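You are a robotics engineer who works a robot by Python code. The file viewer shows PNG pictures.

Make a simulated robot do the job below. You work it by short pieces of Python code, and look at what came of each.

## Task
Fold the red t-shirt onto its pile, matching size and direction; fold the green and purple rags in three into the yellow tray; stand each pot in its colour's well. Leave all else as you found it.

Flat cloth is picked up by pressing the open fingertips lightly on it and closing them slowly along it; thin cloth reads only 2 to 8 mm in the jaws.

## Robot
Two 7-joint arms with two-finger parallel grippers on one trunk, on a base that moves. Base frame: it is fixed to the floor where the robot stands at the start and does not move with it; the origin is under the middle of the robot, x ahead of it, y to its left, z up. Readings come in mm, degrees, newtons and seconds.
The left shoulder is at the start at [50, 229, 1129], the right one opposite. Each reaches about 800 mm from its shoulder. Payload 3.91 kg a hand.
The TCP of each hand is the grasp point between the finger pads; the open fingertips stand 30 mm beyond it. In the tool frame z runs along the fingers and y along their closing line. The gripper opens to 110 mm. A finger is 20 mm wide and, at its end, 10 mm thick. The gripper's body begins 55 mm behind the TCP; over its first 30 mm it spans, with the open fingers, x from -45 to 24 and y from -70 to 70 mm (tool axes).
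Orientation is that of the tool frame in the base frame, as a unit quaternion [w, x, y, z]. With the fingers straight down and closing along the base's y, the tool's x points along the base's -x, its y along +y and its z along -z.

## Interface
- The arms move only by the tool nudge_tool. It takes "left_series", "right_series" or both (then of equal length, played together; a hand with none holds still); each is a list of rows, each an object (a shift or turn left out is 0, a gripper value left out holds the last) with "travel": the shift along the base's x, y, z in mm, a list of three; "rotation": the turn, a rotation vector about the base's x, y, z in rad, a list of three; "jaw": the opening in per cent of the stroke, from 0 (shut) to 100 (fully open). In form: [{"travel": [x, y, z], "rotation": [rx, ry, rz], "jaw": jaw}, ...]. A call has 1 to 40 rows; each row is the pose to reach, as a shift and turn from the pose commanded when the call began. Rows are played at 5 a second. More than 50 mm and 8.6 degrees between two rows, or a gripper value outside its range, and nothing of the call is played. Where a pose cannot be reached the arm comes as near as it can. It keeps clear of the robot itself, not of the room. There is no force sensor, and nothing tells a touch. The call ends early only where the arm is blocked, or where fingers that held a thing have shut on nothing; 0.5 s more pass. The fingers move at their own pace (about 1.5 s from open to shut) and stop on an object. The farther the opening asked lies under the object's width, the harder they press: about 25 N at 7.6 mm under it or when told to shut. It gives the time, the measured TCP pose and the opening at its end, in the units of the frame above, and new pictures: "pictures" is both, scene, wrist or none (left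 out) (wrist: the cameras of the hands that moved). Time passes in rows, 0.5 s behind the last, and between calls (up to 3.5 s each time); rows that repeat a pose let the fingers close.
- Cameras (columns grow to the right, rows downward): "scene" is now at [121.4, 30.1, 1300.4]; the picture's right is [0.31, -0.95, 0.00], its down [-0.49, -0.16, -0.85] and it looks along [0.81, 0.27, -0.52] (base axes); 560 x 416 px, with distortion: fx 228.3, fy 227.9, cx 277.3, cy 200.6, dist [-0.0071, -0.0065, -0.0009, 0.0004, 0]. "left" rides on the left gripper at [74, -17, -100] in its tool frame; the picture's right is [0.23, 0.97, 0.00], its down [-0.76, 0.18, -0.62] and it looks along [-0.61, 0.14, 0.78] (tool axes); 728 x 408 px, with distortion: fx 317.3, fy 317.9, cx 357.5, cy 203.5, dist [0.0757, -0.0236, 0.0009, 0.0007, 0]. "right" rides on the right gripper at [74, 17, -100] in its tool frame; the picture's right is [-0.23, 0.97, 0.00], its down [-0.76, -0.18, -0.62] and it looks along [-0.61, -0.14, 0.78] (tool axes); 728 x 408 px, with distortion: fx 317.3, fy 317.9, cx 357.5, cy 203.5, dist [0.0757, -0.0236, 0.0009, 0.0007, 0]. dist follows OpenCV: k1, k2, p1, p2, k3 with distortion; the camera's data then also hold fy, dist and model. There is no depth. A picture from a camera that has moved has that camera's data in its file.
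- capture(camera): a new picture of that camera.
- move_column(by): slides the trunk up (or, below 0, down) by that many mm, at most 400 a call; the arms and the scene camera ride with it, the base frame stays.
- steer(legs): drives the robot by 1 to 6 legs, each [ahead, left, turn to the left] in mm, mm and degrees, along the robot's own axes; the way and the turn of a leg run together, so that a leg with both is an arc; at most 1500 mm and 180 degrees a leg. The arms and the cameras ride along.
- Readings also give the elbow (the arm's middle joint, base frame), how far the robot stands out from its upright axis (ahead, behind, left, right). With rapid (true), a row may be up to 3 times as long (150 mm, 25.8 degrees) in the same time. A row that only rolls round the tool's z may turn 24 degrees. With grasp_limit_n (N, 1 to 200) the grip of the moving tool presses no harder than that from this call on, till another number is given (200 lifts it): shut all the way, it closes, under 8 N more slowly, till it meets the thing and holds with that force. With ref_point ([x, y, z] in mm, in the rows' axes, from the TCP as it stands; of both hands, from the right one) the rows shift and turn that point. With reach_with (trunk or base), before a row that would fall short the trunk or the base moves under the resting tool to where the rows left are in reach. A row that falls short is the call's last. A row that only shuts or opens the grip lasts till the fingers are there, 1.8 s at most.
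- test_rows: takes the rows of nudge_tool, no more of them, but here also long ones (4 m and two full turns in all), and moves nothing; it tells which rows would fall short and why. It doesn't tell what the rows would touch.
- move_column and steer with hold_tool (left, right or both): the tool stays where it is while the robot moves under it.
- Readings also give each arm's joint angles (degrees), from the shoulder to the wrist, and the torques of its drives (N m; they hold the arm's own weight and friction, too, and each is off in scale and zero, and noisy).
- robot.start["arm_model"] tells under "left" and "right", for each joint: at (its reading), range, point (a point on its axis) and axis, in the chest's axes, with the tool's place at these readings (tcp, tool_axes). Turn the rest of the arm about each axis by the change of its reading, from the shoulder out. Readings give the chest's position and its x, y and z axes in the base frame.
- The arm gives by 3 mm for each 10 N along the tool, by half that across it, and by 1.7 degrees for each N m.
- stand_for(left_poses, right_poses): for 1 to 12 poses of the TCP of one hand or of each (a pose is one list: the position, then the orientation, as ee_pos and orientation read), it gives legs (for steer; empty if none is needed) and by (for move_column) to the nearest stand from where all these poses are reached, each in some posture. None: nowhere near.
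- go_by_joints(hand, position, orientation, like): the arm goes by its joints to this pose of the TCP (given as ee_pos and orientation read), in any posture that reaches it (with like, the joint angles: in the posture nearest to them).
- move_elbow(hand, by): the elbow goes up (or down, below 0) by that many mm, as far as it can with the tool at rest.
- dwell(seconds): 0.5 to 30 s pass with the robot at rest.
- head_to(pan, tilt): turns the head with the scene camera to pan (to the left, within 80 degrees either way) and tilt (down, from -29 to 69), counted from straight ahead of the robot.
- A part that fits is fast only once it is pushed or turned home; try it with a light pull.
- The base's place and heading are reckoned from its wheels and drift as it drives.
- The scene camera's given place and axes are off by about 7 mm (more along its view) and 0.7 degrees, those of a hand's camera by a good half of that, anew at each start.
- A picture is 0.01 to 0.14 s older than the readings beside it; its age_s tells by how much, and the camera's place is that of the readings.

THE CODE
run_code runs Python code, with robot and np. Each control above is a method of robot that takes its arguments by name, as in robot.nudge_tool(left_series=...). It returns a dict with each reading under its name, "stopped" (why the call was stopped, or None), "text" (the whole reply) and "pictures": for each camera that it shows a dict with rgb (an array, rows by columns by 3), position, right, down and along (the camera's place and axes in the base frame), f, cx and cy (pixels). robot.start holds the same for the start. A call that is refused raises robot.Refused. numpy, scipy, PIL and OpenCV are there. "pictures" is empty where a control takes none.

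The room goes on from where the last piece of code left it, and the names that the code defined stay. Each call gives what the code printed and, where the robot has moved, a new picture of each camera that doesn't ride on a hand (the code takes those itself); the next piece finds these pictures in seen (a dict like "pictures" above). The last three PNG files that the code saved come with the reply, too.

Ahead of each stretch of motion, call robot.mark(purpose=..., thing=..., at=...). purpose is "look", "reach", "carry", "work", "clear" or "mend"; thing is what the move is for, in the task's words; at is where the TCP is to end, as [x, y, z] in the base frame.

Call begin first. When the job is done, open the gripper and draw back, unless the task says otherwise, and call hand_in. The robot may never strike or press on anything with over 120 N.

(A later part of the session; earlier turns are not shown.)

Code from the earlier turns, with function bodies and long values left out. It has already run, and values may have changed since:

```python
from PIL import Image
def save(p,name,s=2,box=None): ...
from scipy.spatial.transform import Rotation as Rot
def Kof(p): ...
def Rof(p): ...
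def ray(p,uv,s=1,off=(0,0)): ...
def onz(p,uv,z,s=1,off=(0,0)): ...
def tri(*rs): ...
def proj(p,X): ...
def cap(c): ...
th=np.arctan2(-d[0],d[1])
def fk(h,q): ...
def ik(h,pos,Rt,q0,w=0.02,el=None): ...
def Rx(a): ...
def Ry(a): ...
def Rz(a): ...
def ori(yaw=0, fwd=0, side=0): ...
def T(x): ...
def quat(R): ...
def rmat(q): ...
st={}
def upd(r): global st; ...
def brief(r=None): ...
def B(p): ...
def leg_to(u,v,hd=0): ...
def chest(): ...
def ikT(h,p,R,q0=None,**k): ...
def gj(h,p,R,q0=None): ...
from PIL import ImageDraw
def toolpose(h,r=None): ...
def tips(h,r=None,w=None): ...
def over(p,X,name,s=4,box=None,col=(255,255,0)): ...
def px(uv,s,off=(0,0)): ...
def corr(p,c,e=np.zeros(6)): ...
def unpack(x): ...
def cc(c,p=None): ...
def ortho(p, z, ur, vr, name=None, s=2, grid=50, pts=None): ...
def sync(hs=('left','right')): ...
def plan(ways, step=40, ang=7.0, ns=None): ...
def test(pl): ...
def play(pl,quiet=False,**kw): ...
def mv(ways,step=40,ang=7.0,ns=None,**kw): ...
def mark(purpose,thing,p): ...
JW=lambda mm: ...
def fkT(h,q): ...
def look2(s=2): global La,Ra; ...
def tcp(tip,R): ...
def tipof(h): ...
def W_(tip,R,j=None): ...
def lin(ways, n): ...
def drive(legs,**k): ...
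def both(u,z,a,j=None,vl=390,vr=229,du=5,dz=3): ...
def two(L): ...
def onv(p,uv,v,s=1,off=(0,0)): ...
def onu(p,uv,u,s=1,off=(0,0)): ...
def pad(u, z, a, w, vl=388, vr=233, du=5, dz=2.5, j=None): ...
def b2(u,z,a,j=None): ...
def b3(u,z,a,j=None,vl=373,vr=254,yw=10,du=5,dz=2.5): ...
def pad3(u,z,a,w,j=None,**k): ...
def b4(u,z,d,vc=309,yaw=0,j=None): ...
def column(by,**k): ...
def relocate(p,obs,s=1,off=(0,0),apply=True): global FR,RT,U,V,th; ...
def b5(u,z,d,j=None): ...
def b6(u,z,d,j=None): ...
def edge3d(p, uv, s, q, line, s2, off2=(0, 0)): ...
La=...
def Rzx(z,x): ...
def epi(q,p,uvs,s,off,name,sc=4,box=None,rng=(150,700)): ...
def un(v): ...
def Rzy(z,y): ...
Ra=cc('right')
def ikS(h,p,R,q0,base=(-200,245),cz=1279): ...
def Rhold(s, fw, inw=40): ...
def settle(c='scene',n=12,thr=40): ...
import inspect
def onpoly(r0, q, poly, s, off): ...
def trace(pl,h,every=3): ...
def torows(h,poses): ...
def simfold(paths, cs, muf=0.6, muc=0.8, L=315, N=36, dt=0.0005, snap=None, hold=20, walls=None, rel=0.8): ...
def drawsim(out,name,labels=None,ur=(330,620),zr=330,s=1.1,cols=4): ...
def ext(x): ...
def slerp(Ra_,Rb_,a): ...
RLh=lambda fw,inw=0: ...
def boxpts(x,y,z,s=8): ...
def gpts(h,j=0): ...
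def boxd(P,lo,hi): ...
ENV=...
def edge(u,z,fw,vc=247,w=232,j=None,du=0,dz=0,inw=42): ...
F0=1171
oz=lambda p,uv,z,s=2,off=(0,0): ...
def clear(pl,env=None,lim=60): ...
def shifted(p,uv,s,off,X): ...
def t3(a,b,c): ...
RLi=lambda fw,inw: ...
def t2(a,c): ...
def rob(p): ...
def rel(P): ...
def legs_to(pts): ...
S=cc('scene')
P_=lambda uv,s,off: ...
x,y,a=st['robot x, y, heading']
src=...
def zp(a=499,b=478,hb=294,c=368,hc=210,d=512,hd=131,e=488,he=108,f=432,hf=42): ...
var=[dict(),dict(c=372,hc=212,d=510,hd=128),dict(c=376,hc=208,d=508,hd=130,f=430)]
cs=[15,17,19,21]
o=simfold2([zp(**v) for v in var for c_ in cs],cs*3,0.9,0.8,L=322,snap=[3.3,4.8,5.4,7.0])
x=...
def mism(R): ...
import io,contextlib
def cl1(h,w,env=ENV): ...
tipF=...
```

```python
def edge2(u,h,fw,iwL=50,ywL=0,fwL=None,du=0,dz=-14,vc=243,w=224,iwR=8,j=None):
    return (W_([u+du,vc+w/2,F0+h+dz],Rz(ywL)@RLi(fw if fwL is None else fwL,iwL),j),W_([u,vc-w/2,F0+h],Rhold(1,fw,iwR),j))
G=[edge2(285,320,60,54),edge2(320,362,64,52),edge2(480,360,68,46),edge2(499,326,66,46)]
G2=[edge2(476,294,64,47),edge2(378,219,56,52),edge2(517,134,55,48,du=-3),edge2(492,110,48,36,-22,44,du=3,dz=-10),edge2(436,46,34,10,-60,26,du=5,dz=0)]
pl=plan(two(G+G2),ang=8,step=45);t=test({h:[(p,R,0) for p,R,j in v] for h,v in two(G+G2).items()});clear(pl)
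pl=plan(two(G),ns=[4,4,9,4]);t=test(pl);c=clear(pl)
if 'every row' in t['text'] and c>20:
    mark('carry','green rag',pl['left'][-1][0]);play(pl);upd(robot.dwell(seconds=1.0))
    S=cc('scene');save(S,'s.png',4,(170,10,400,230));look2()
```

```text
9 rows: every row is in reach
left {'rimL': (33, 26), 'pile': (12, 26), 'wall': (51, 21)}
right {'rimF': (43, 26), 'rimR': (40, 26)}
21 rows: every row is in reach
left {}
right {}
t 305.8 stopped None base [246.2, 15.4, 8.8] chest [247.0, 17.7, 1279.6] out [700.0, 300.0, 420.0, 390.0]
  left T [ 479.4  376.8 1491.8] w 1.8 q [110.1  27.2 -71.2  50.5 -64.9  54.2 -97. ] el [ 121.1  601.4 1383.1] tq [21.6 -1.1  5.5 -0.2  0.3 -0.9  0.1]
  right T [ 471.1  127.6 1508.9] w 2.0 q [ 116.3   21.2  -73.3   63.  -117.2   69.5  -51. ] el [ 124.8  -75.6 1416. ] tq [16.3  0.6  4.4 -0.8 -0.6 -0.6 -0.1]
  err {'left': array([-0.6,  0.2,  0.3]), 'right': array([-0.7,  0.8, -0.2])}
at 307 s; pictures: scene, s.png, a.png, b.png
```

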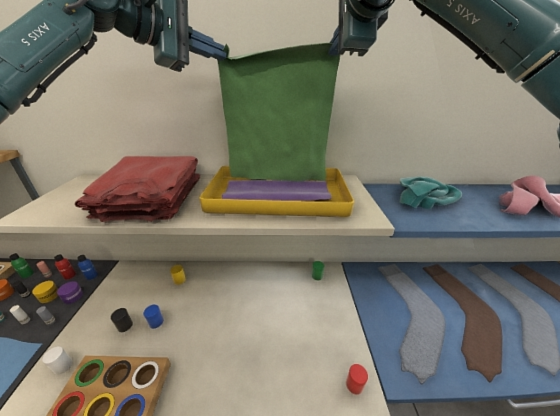

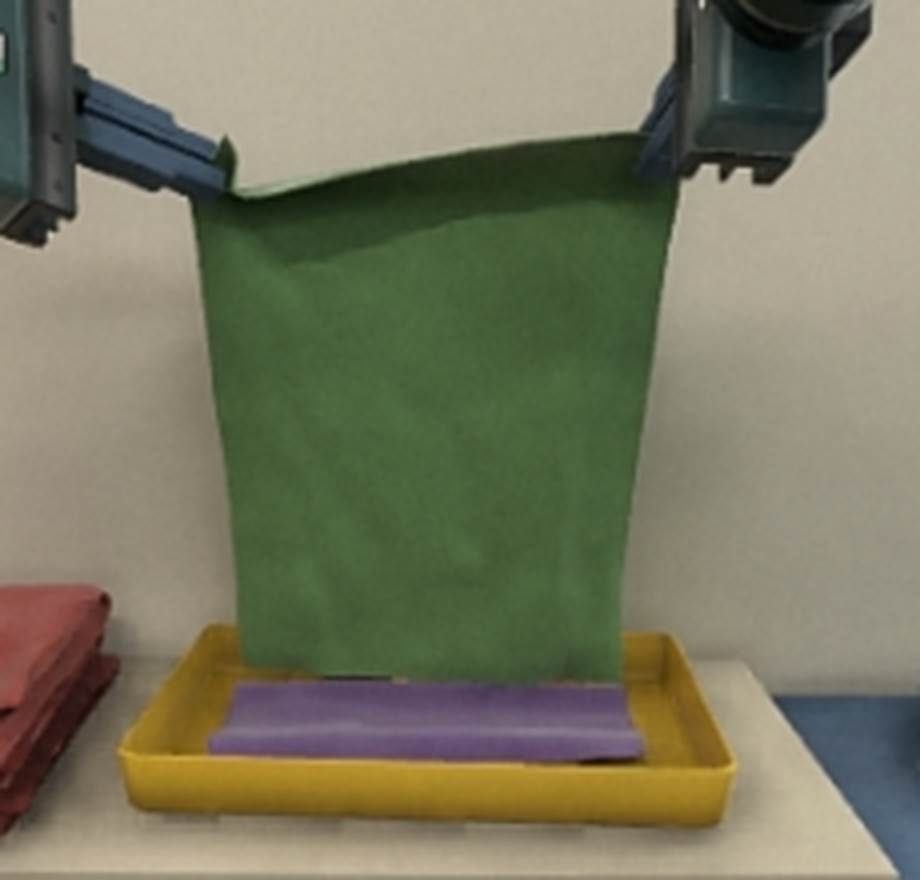

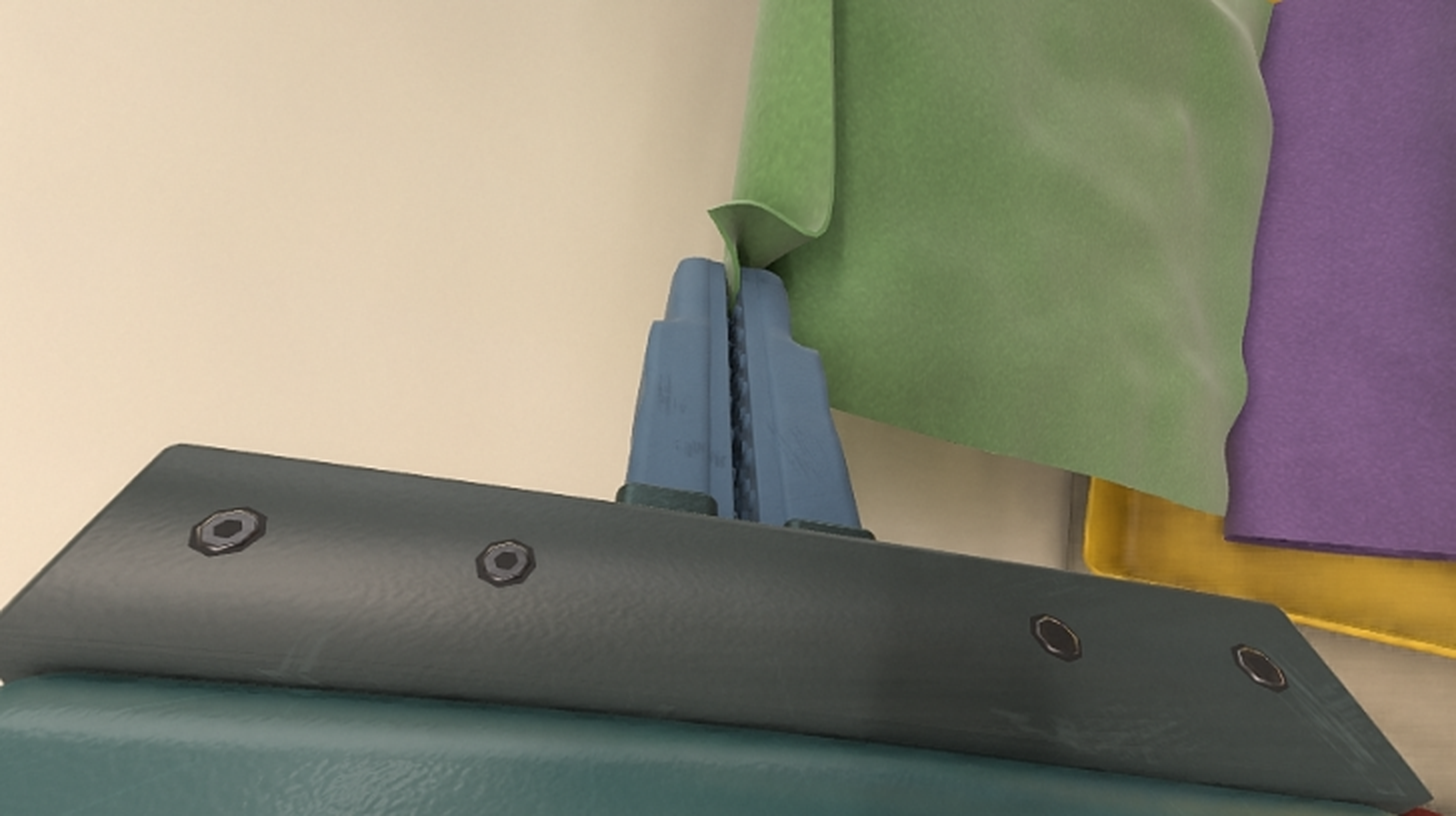

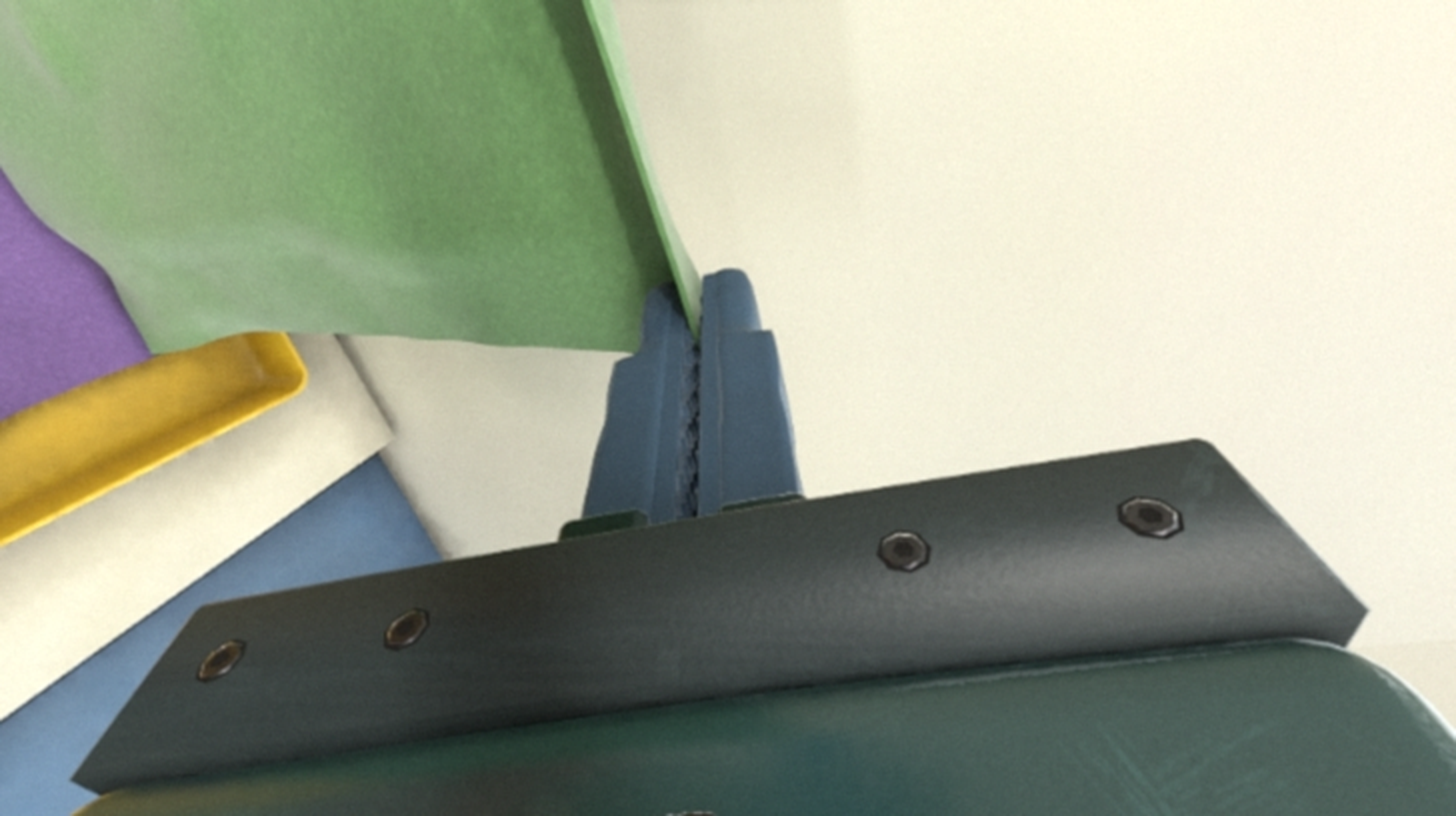

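```python
oS=(170,10)
X1,e=tri(ray(S,(243,666),4,oS),ray(La,(1227,516),2));print('BL',T(X1),e)
X2,e=tri(ray(S,(623,683),4,oS),ray(Ra,(152,354),2));print('BR',T(X2),e)
print('purple far L',oz(La,(1226,538),1180),'R',oz(Ra,(150,356),1180),'near',oz(S,(210,740),1186,4,oS),oz(S,(645,745),1186,4,oS))
print(onv(S,(460,683),220,4,oS),onu(S,(460,683),503,4,oS))
```

```text
BL [ 505.   372.7 1201.2] [4.1, 4.1]
BR [ 508.2  113.6 1187.8] [1.6, 1.6]
purple far L [ 514.  377. 1180.] R [ 510.  110. 1180.] near [ 423.  383. 1186.] [ 421.  116. 1186.]
[ 850.3  220.  1030. ] [ 503.   228.  1189.2]
at 307 s; pictures: none, as the robot has not moved
```

```python
pl=plan(two([edge2(474,296,64,47,dz=-18),edge2(378,219,56,52,dz=-17)]),ns=[3,6]);t=test(pl);c=clear(pl)
if 'every row' in t['text'] and c>10:
    mark('work','green rag',pl['left'][-1][0]);play(pl)
    S=cc('scene');save(S,'s.png',4,(170,30,400,230));look2()
```

```text
9 rows: every row is in reach
left {}
right {}
t 310.0 stopped None base [246.2, 15.3, 8.8] chest [247.1, 17.7, 1279.2] out [580.0, 300.0, 530.0, 460.0]
  left T [ 362.4  378.7 1383.8] w 1.8 q [101.6  51.8 -74.9  94.3 -64.4  44.9 -77.7] el [  56.9  707.9 1326. ] tq [16.3 -1.4  7.6 -1.1  0.2 -0.9  0.1]
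  right T [ 352.6  128.  1406.8] w 2.0 q [ 111.6   36.8  -73.1  101.8 -114.1   83.9  -29.4] el [ 102.4 -152.  1380.2] tq [14.3 -0.9  5.2 -1.6 -0.8 -0.3 -0.1]
  err {'left': array([-0.3,  0. ,  0.5]), 'right': array([-0.8,  1.2,  0.2])}
at 310 s; pictures: scene, s.png, a.png, b.png
```

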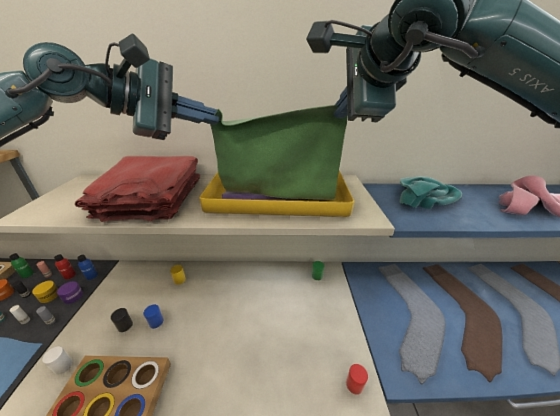

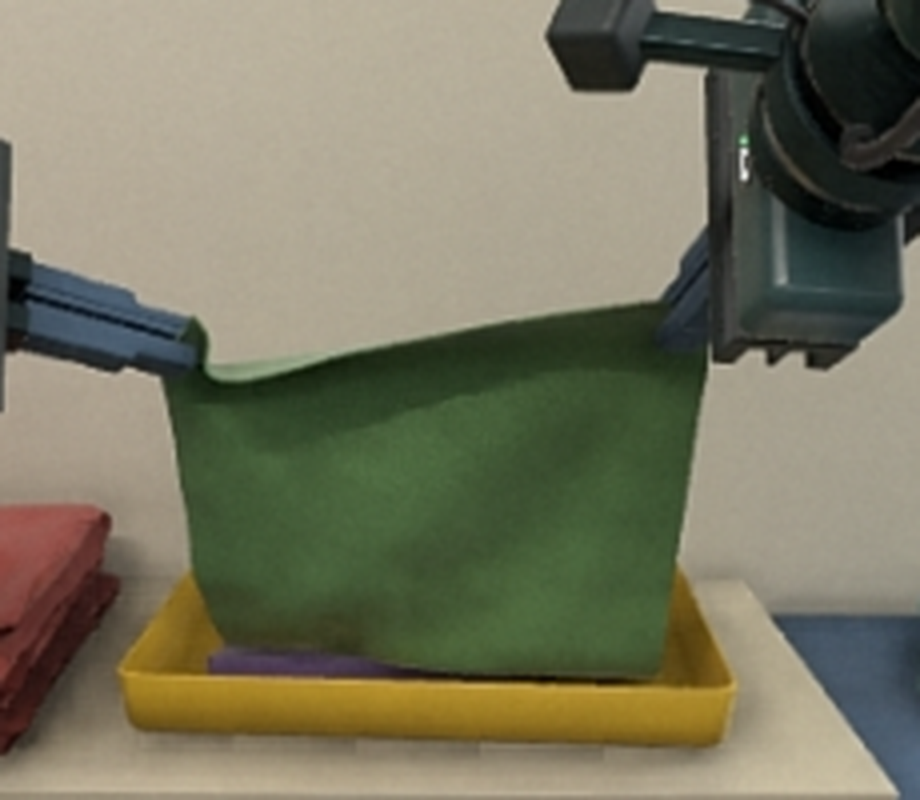

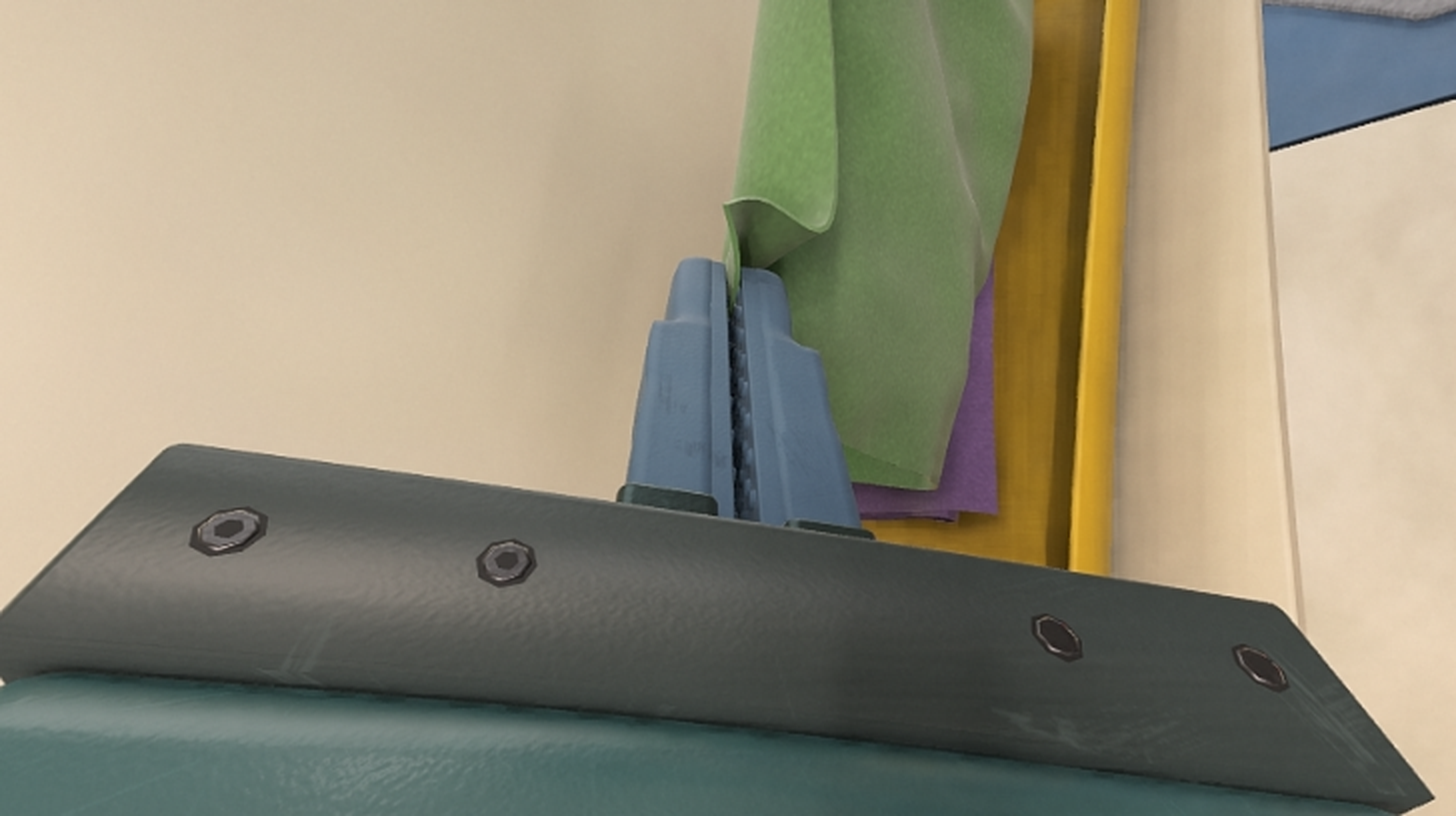

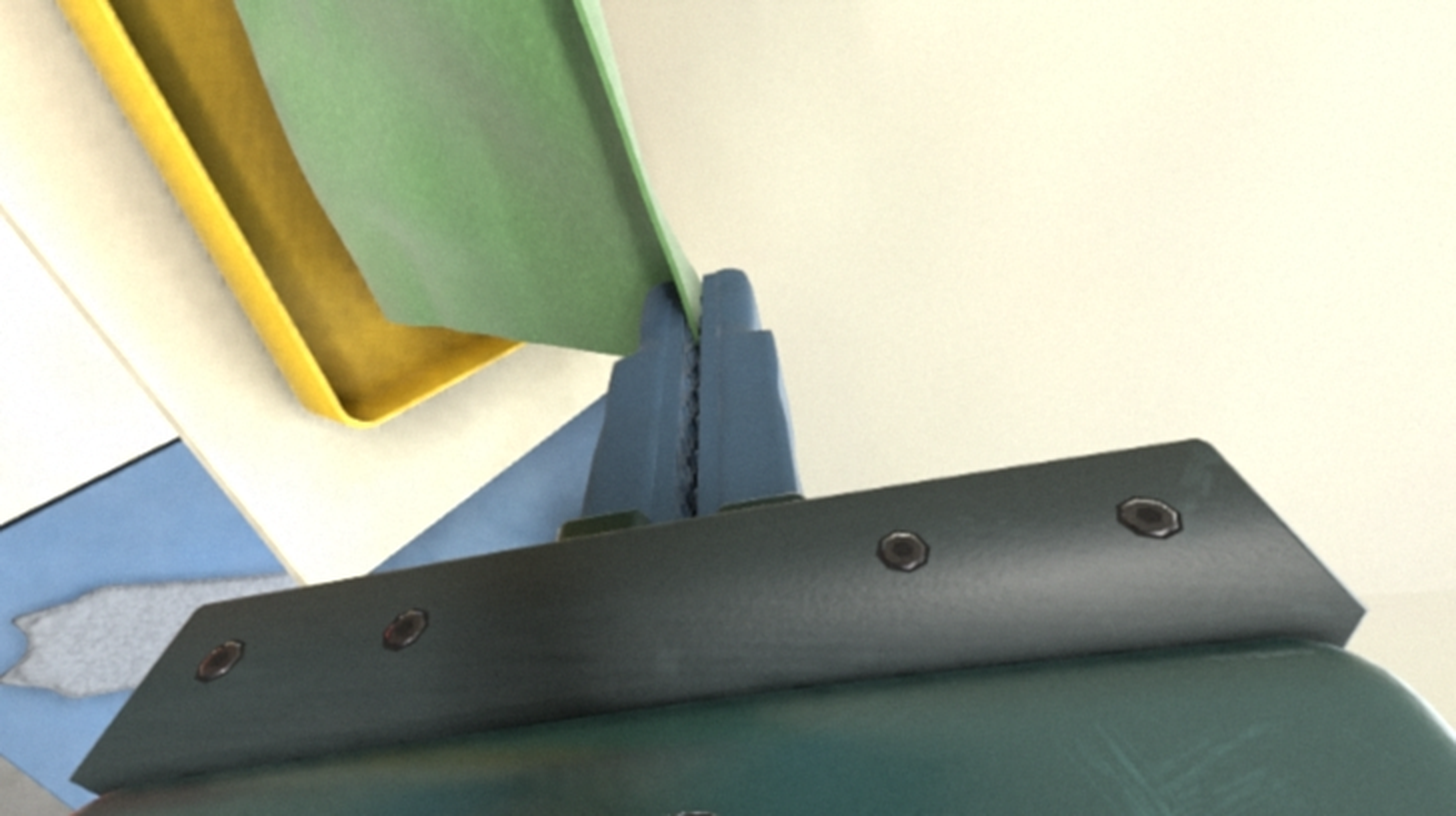

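```python
oS=(170,30)
X,e=tri(ray(S,(228,645),4,oS),ray(La,(938,488),2));print('bend L',T(X),e)
X,e=tri(ray(S,(661,668),4,oS),ray(Ra,(388,318),2));print('bend R',T(X),e)
for uv in [(965,385),(993,255),(1020,140),(1033,50)]: print(oz(La,uv,1192))
for uv in [(240,10),(280,130),(330,220),(388,318)]: print('R',oz(Ra,uv,1192))
print('side L lying',oz(La,(855,483),1184),oz(La,(930,490),1190),'purple corner',oz(La,(998,514),1180))
save(S,'s.png',10,(200,150,360,215));save(La,'a.png',8,(400,150,540,280))
```

```text
bend L [ 415.5  366.8 1201.4] [2.0, 2.0]
bend R [ 392.2  113.2 1199.7] [1.2, 1.2]
[ 411.  316. 1192.]
[ 401.  253. 1192.]
[ 392.  196. 1192.]
[ 388.  148. 1192.]
R [ 401.  225. 1192.]
R [ 393.  188. 1192.]
R [ 394.  154. 1192.]
R [ 395.  110. 1192.]
side L lying [ 472.  360. 1184.] [ 427.  364. 1190.] purple corner [ 400.  372. 1180.]
at 310 s; pictures: s.png, a.png
```

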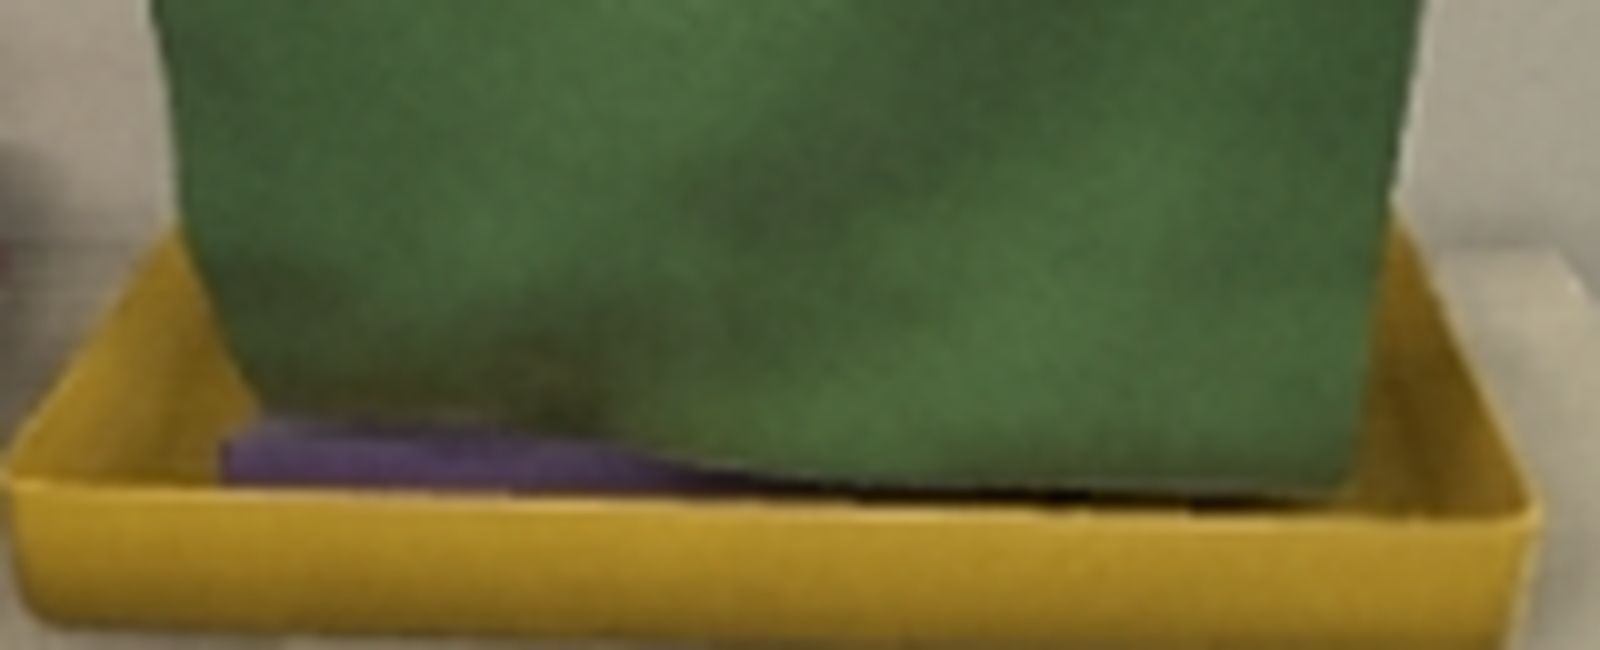

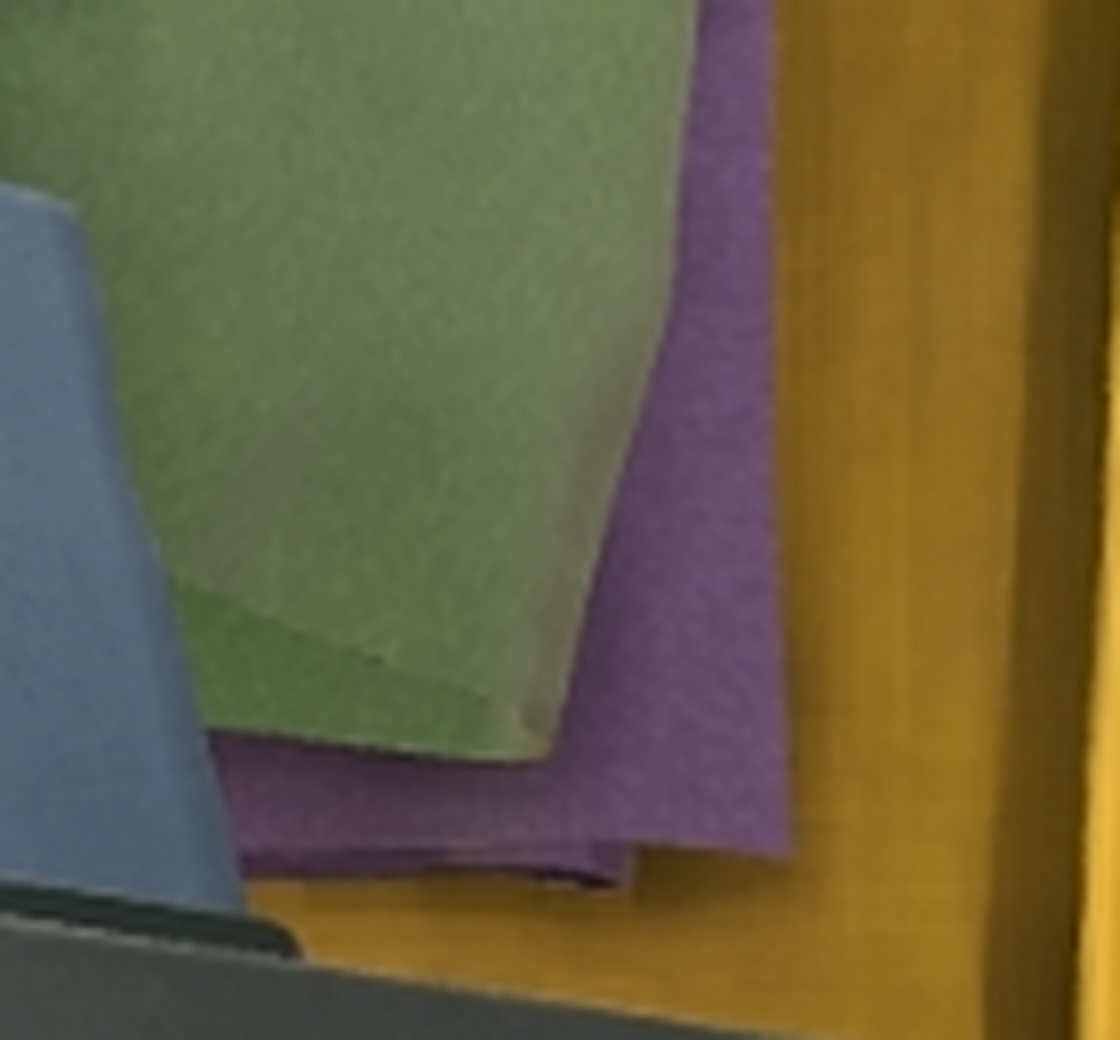

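```python
pl=lin(two([edge2(432,192,56,54,du=10,dz=-20,vc=241)]),[4]);t=test(pl);c=clear(pl)
if 'every row' in t['text'] and c>10:
    mark('work','green rag',pl['left'][-1][0]);play(pl)
    S=cc('scene');save(S,'s.png',5,(180,80,380,230));look2()
```

```text
4 rows: every row is in reach
left {}
right {}
t 311.6 stopped None base [246.2, 15.4, 8.8] chest [247.1, 17.6, 1280.2] out [650.0, 300.0, 500.0, 460.0]
  left T [ 427.4  377.6 1353.1] w 1.8 q [ 95.5  43.2 -73.4  77.8 -57.7  46.5 -93.4] el [  93.3  674.  1309.1] tq [20.2  0.4  7.3 -0.2  0.3 -0.9  0.1]
  right T [ 406.9  125.8 1379.8] w 2.0 q [ 107.2   34.5  -75.6   93.6 -118.    76.8  -33.7] el [ 116.1 -140.8 1363.9] tq [15.   0.1  5.6 -1.  -0.8 -0.3 -0. ]
  err {'left': array([0. , 0.3, 0.2]), 'right': array([-0.5,  1. ,  0.2])}
at 313 s; pictures: scene, s.png, a.png, b.png
```

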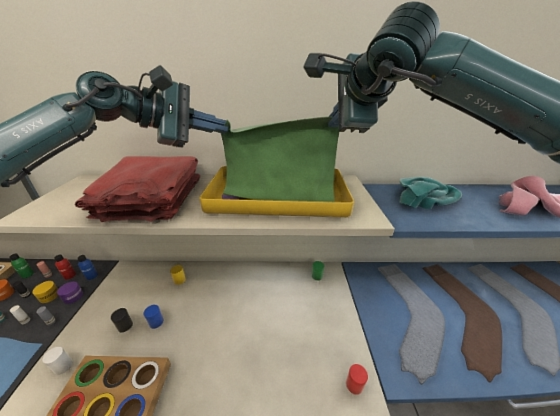

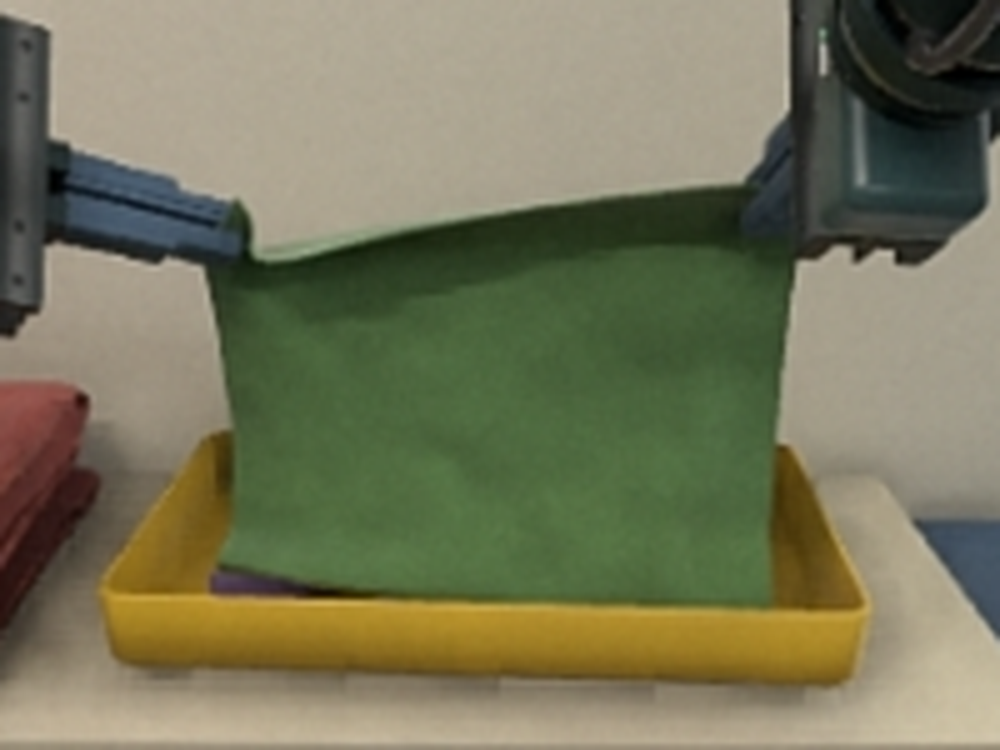

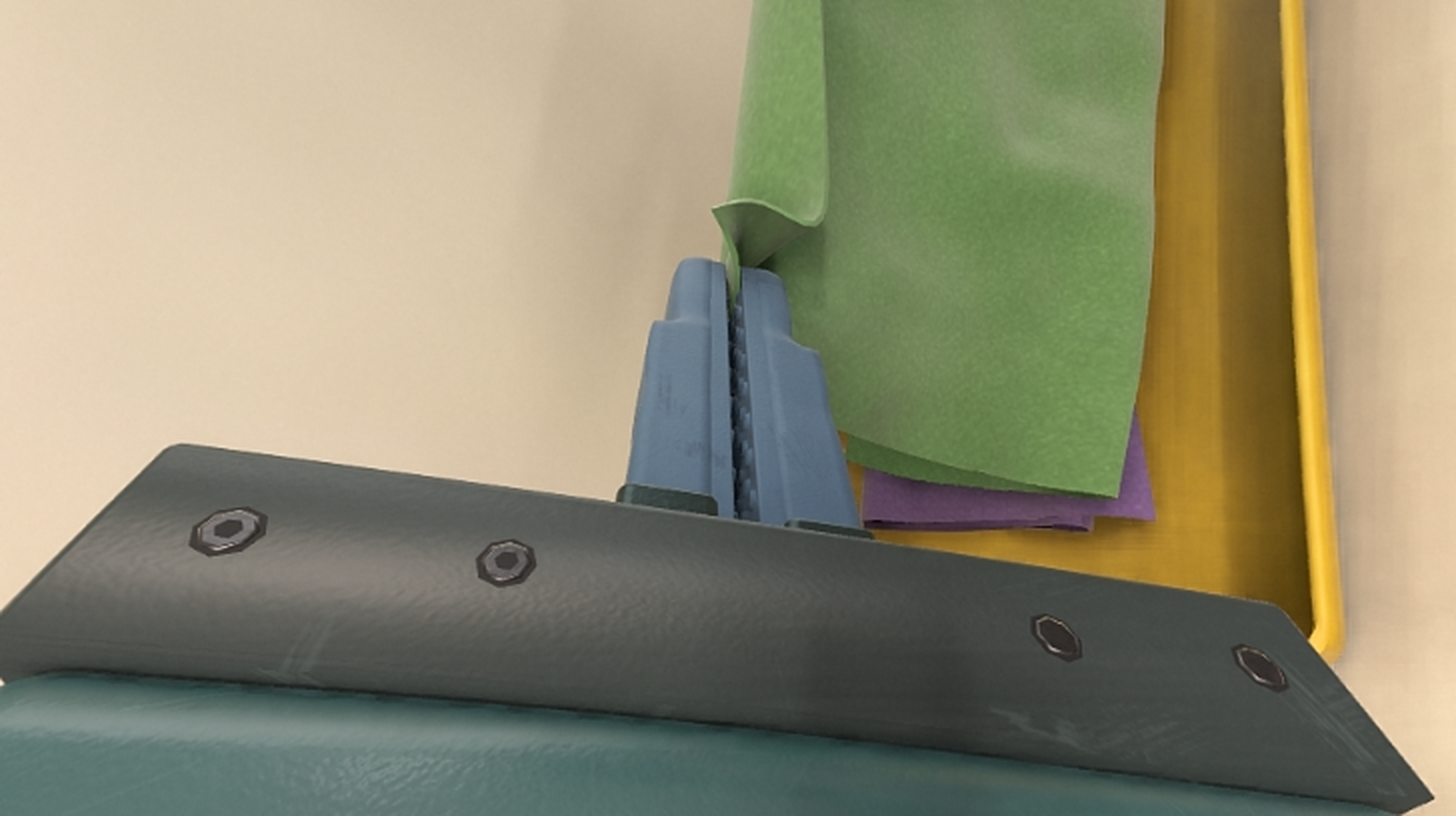

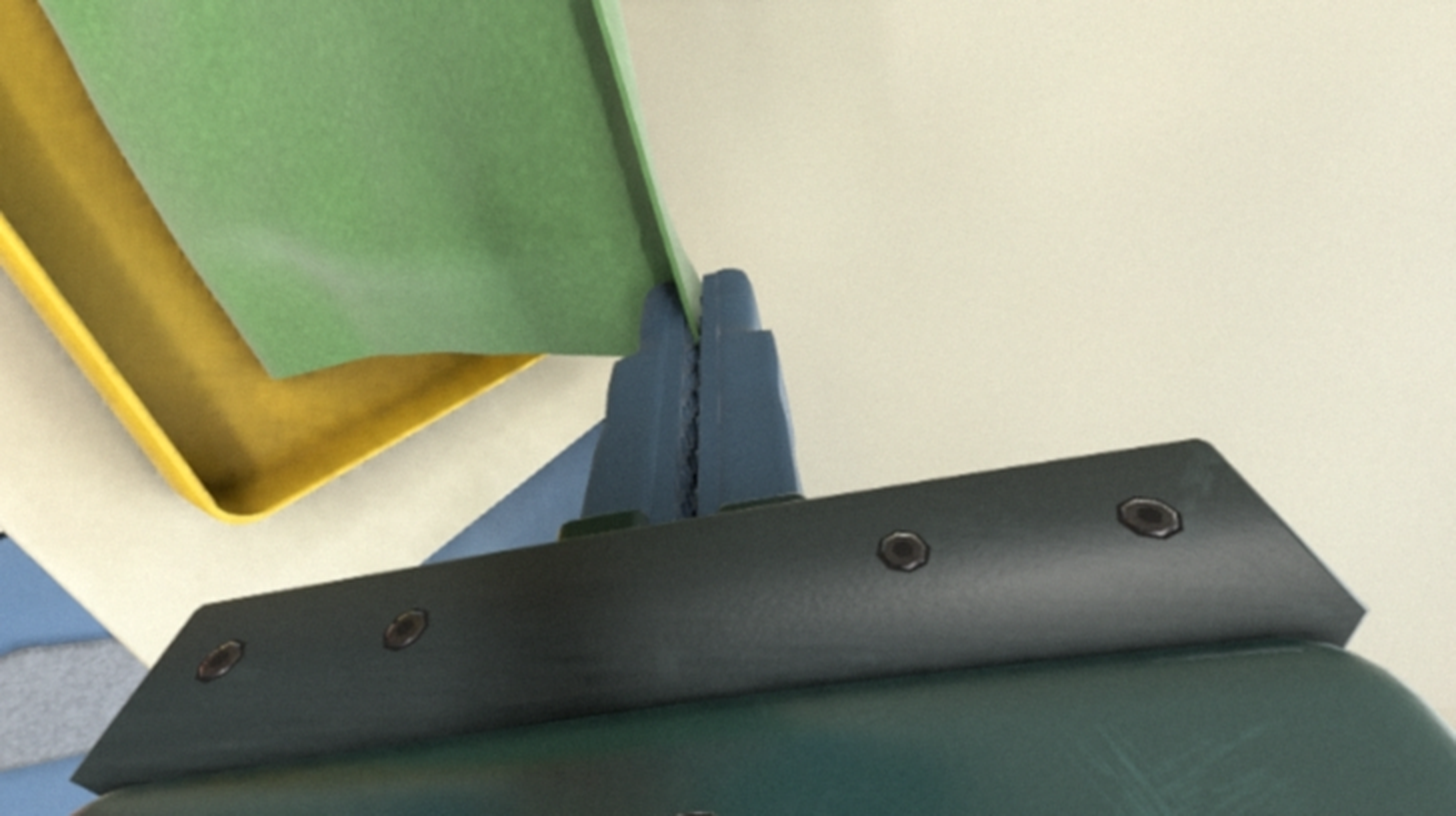

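```python
oS=(180,80)
print('free L',oz(La,(846,461),1180),oz(La,(847,436),1180),'side',oz(La,(950,484),1182),oz(La,(1030,492),1186))
X,e=tri(ray(S,(222,562),5,oS),ray(La,(1119,497),2));print('fold L',T(X),e)
for uv in [(1119,497),(1140,380),(1153,220),(1162,60)]: print(oz(La,uv,1193))
for uv in [(45,5),(130,160),(210,280),(275,377)]: print('R',oz(Ra,uv,1186))
print('R side',oz(Ra,(350,358),1195))
print('purple',oz(La,(863,520),1180),oz(La,(1155,520),1180),oz(La,(1090,530),1178))
save(La,'a.png',7,(400,190,600,290))
```

```text
free L [ 522.  347. 1180.] [ 523.  334. 1180.] side [ 469.  359. 1182.] [ 437.  364. 1186.]
fold L [ 403.4  370.9 1205. ] [1.1, 1.1]
[ 407.  367. 1193.]
[ 400.  328. 1193.]
[ 394.  269. 1193.]
[ 389.  204. 1193.]
R [ 398.  226. 1186.]
R [ 395.  186. 1186.]
R [ 394.  148. 1186.]
R [ 394.  111. 1186.]
R side [ 417.  108. 1195.]
purple [ 511.  375. 1180.] [ 401.  372. 1180.] [ 420.  376. 1178.]
at 313 s; pictures: a.png
```

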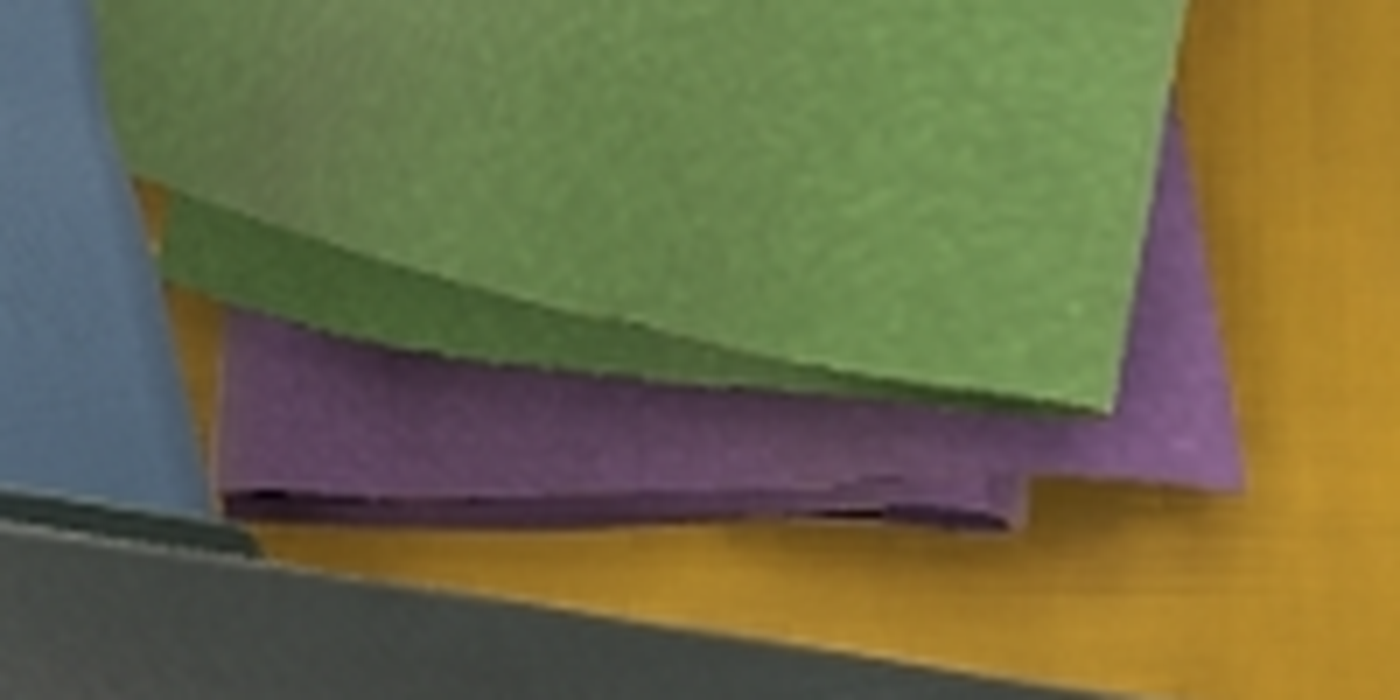

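```python
im=Image.fromarray(S['rgb']).crop((300,150,370,220)).resize((980,980),Image.BICUBIC);d=ImageDraw.Draw(im)
for P,c_ in [((495,93,1182),'red'),((495,103,1184),'cyan'),((495,113,1184),'white'),((513,113,1182),'blue')]:
    a,b=proj(S,B(P))[0];a=(a-300+.5)*14;b=(b-150+.5)*14;d.ellipse([a-4,b-4,a+4,b+4],fill=c_)
im.save('s.png')
```

```text
at 313 s; pictures: s.png
```

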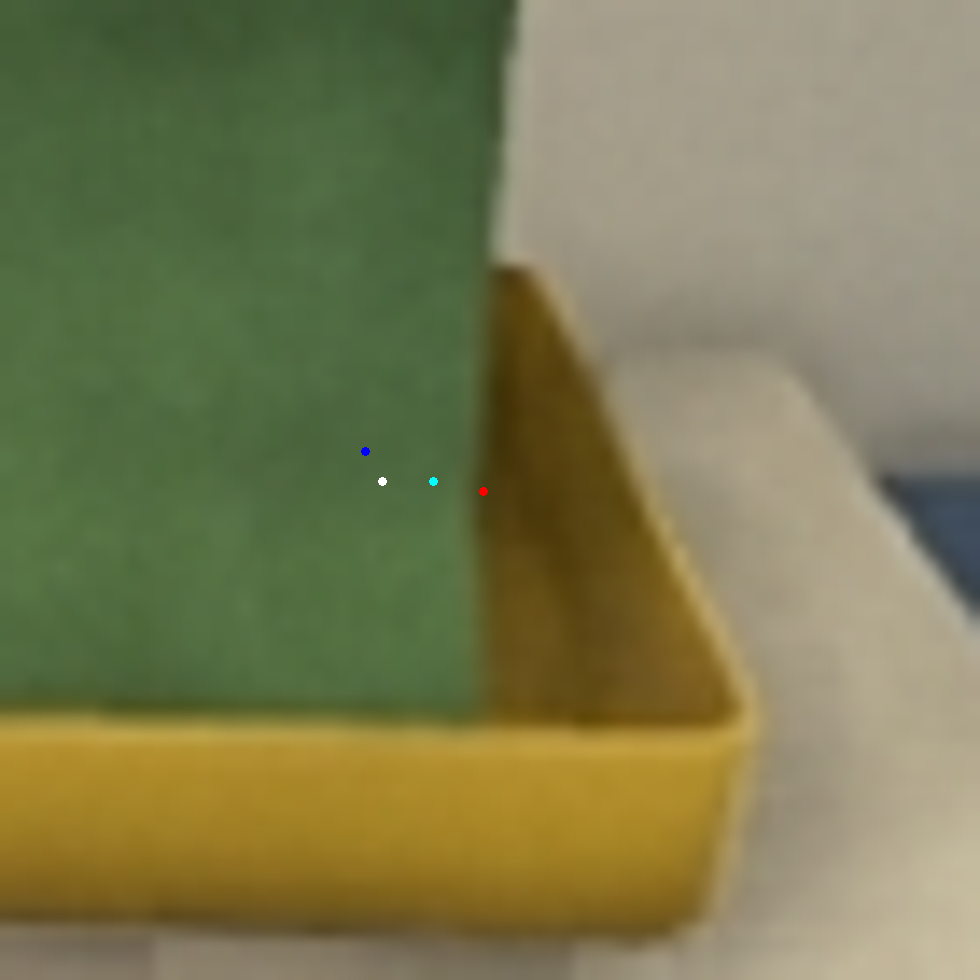

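```python
pl=lin(two([edge2(516,134,55,48,du=3,dz=-18,vc=240)]),[5]);t=test(pl);c=clear(pl)
if 'every row' in t['text'] and c>10:
    mark('work','green rag',pl['left'][-1][0]);play(pl)
    S=cc('scene');save(S,'s.png',6,(190,100,370,225));look2()
```

```text
5 rows: every row is in reach
left {'rimL': (44, 5), 'pile': (20, 5), 'wall': (56, 5)}
right {}
t 314.3 stopped None base [246.2, 15.4, 8.8] chest [246.9, 17.5, 1280.2] out [720.0, 300.0, 450.0, 420.0]
  left T [ 501.4  373.9 1298.3] w 1.8 q [  92.3   32.3  -75.    59.8  -61.    45.9 -100. ] el [ 127.6  625.8 1296. ] tq [22.5  0.3  7.1  0.   0.5 -0.7  0. ]
  right T [ 490.8  124.6 1322.6] w 2.0 q [ 100.4   28.   -78.4   76.3 -121.2   65.3  -41.4] el [ 140.  -109.2 1335. ] tq [16.7 -0.4  5.4 -0.6 -0.7 -0.6 -0. ]
  err {'left': array([-1.2, -0.4, -0.2]), 'right': array([-0.9,  0.8,  0.6])}
at 315 s; pictures: scene, s.png, a.png, b.png
```

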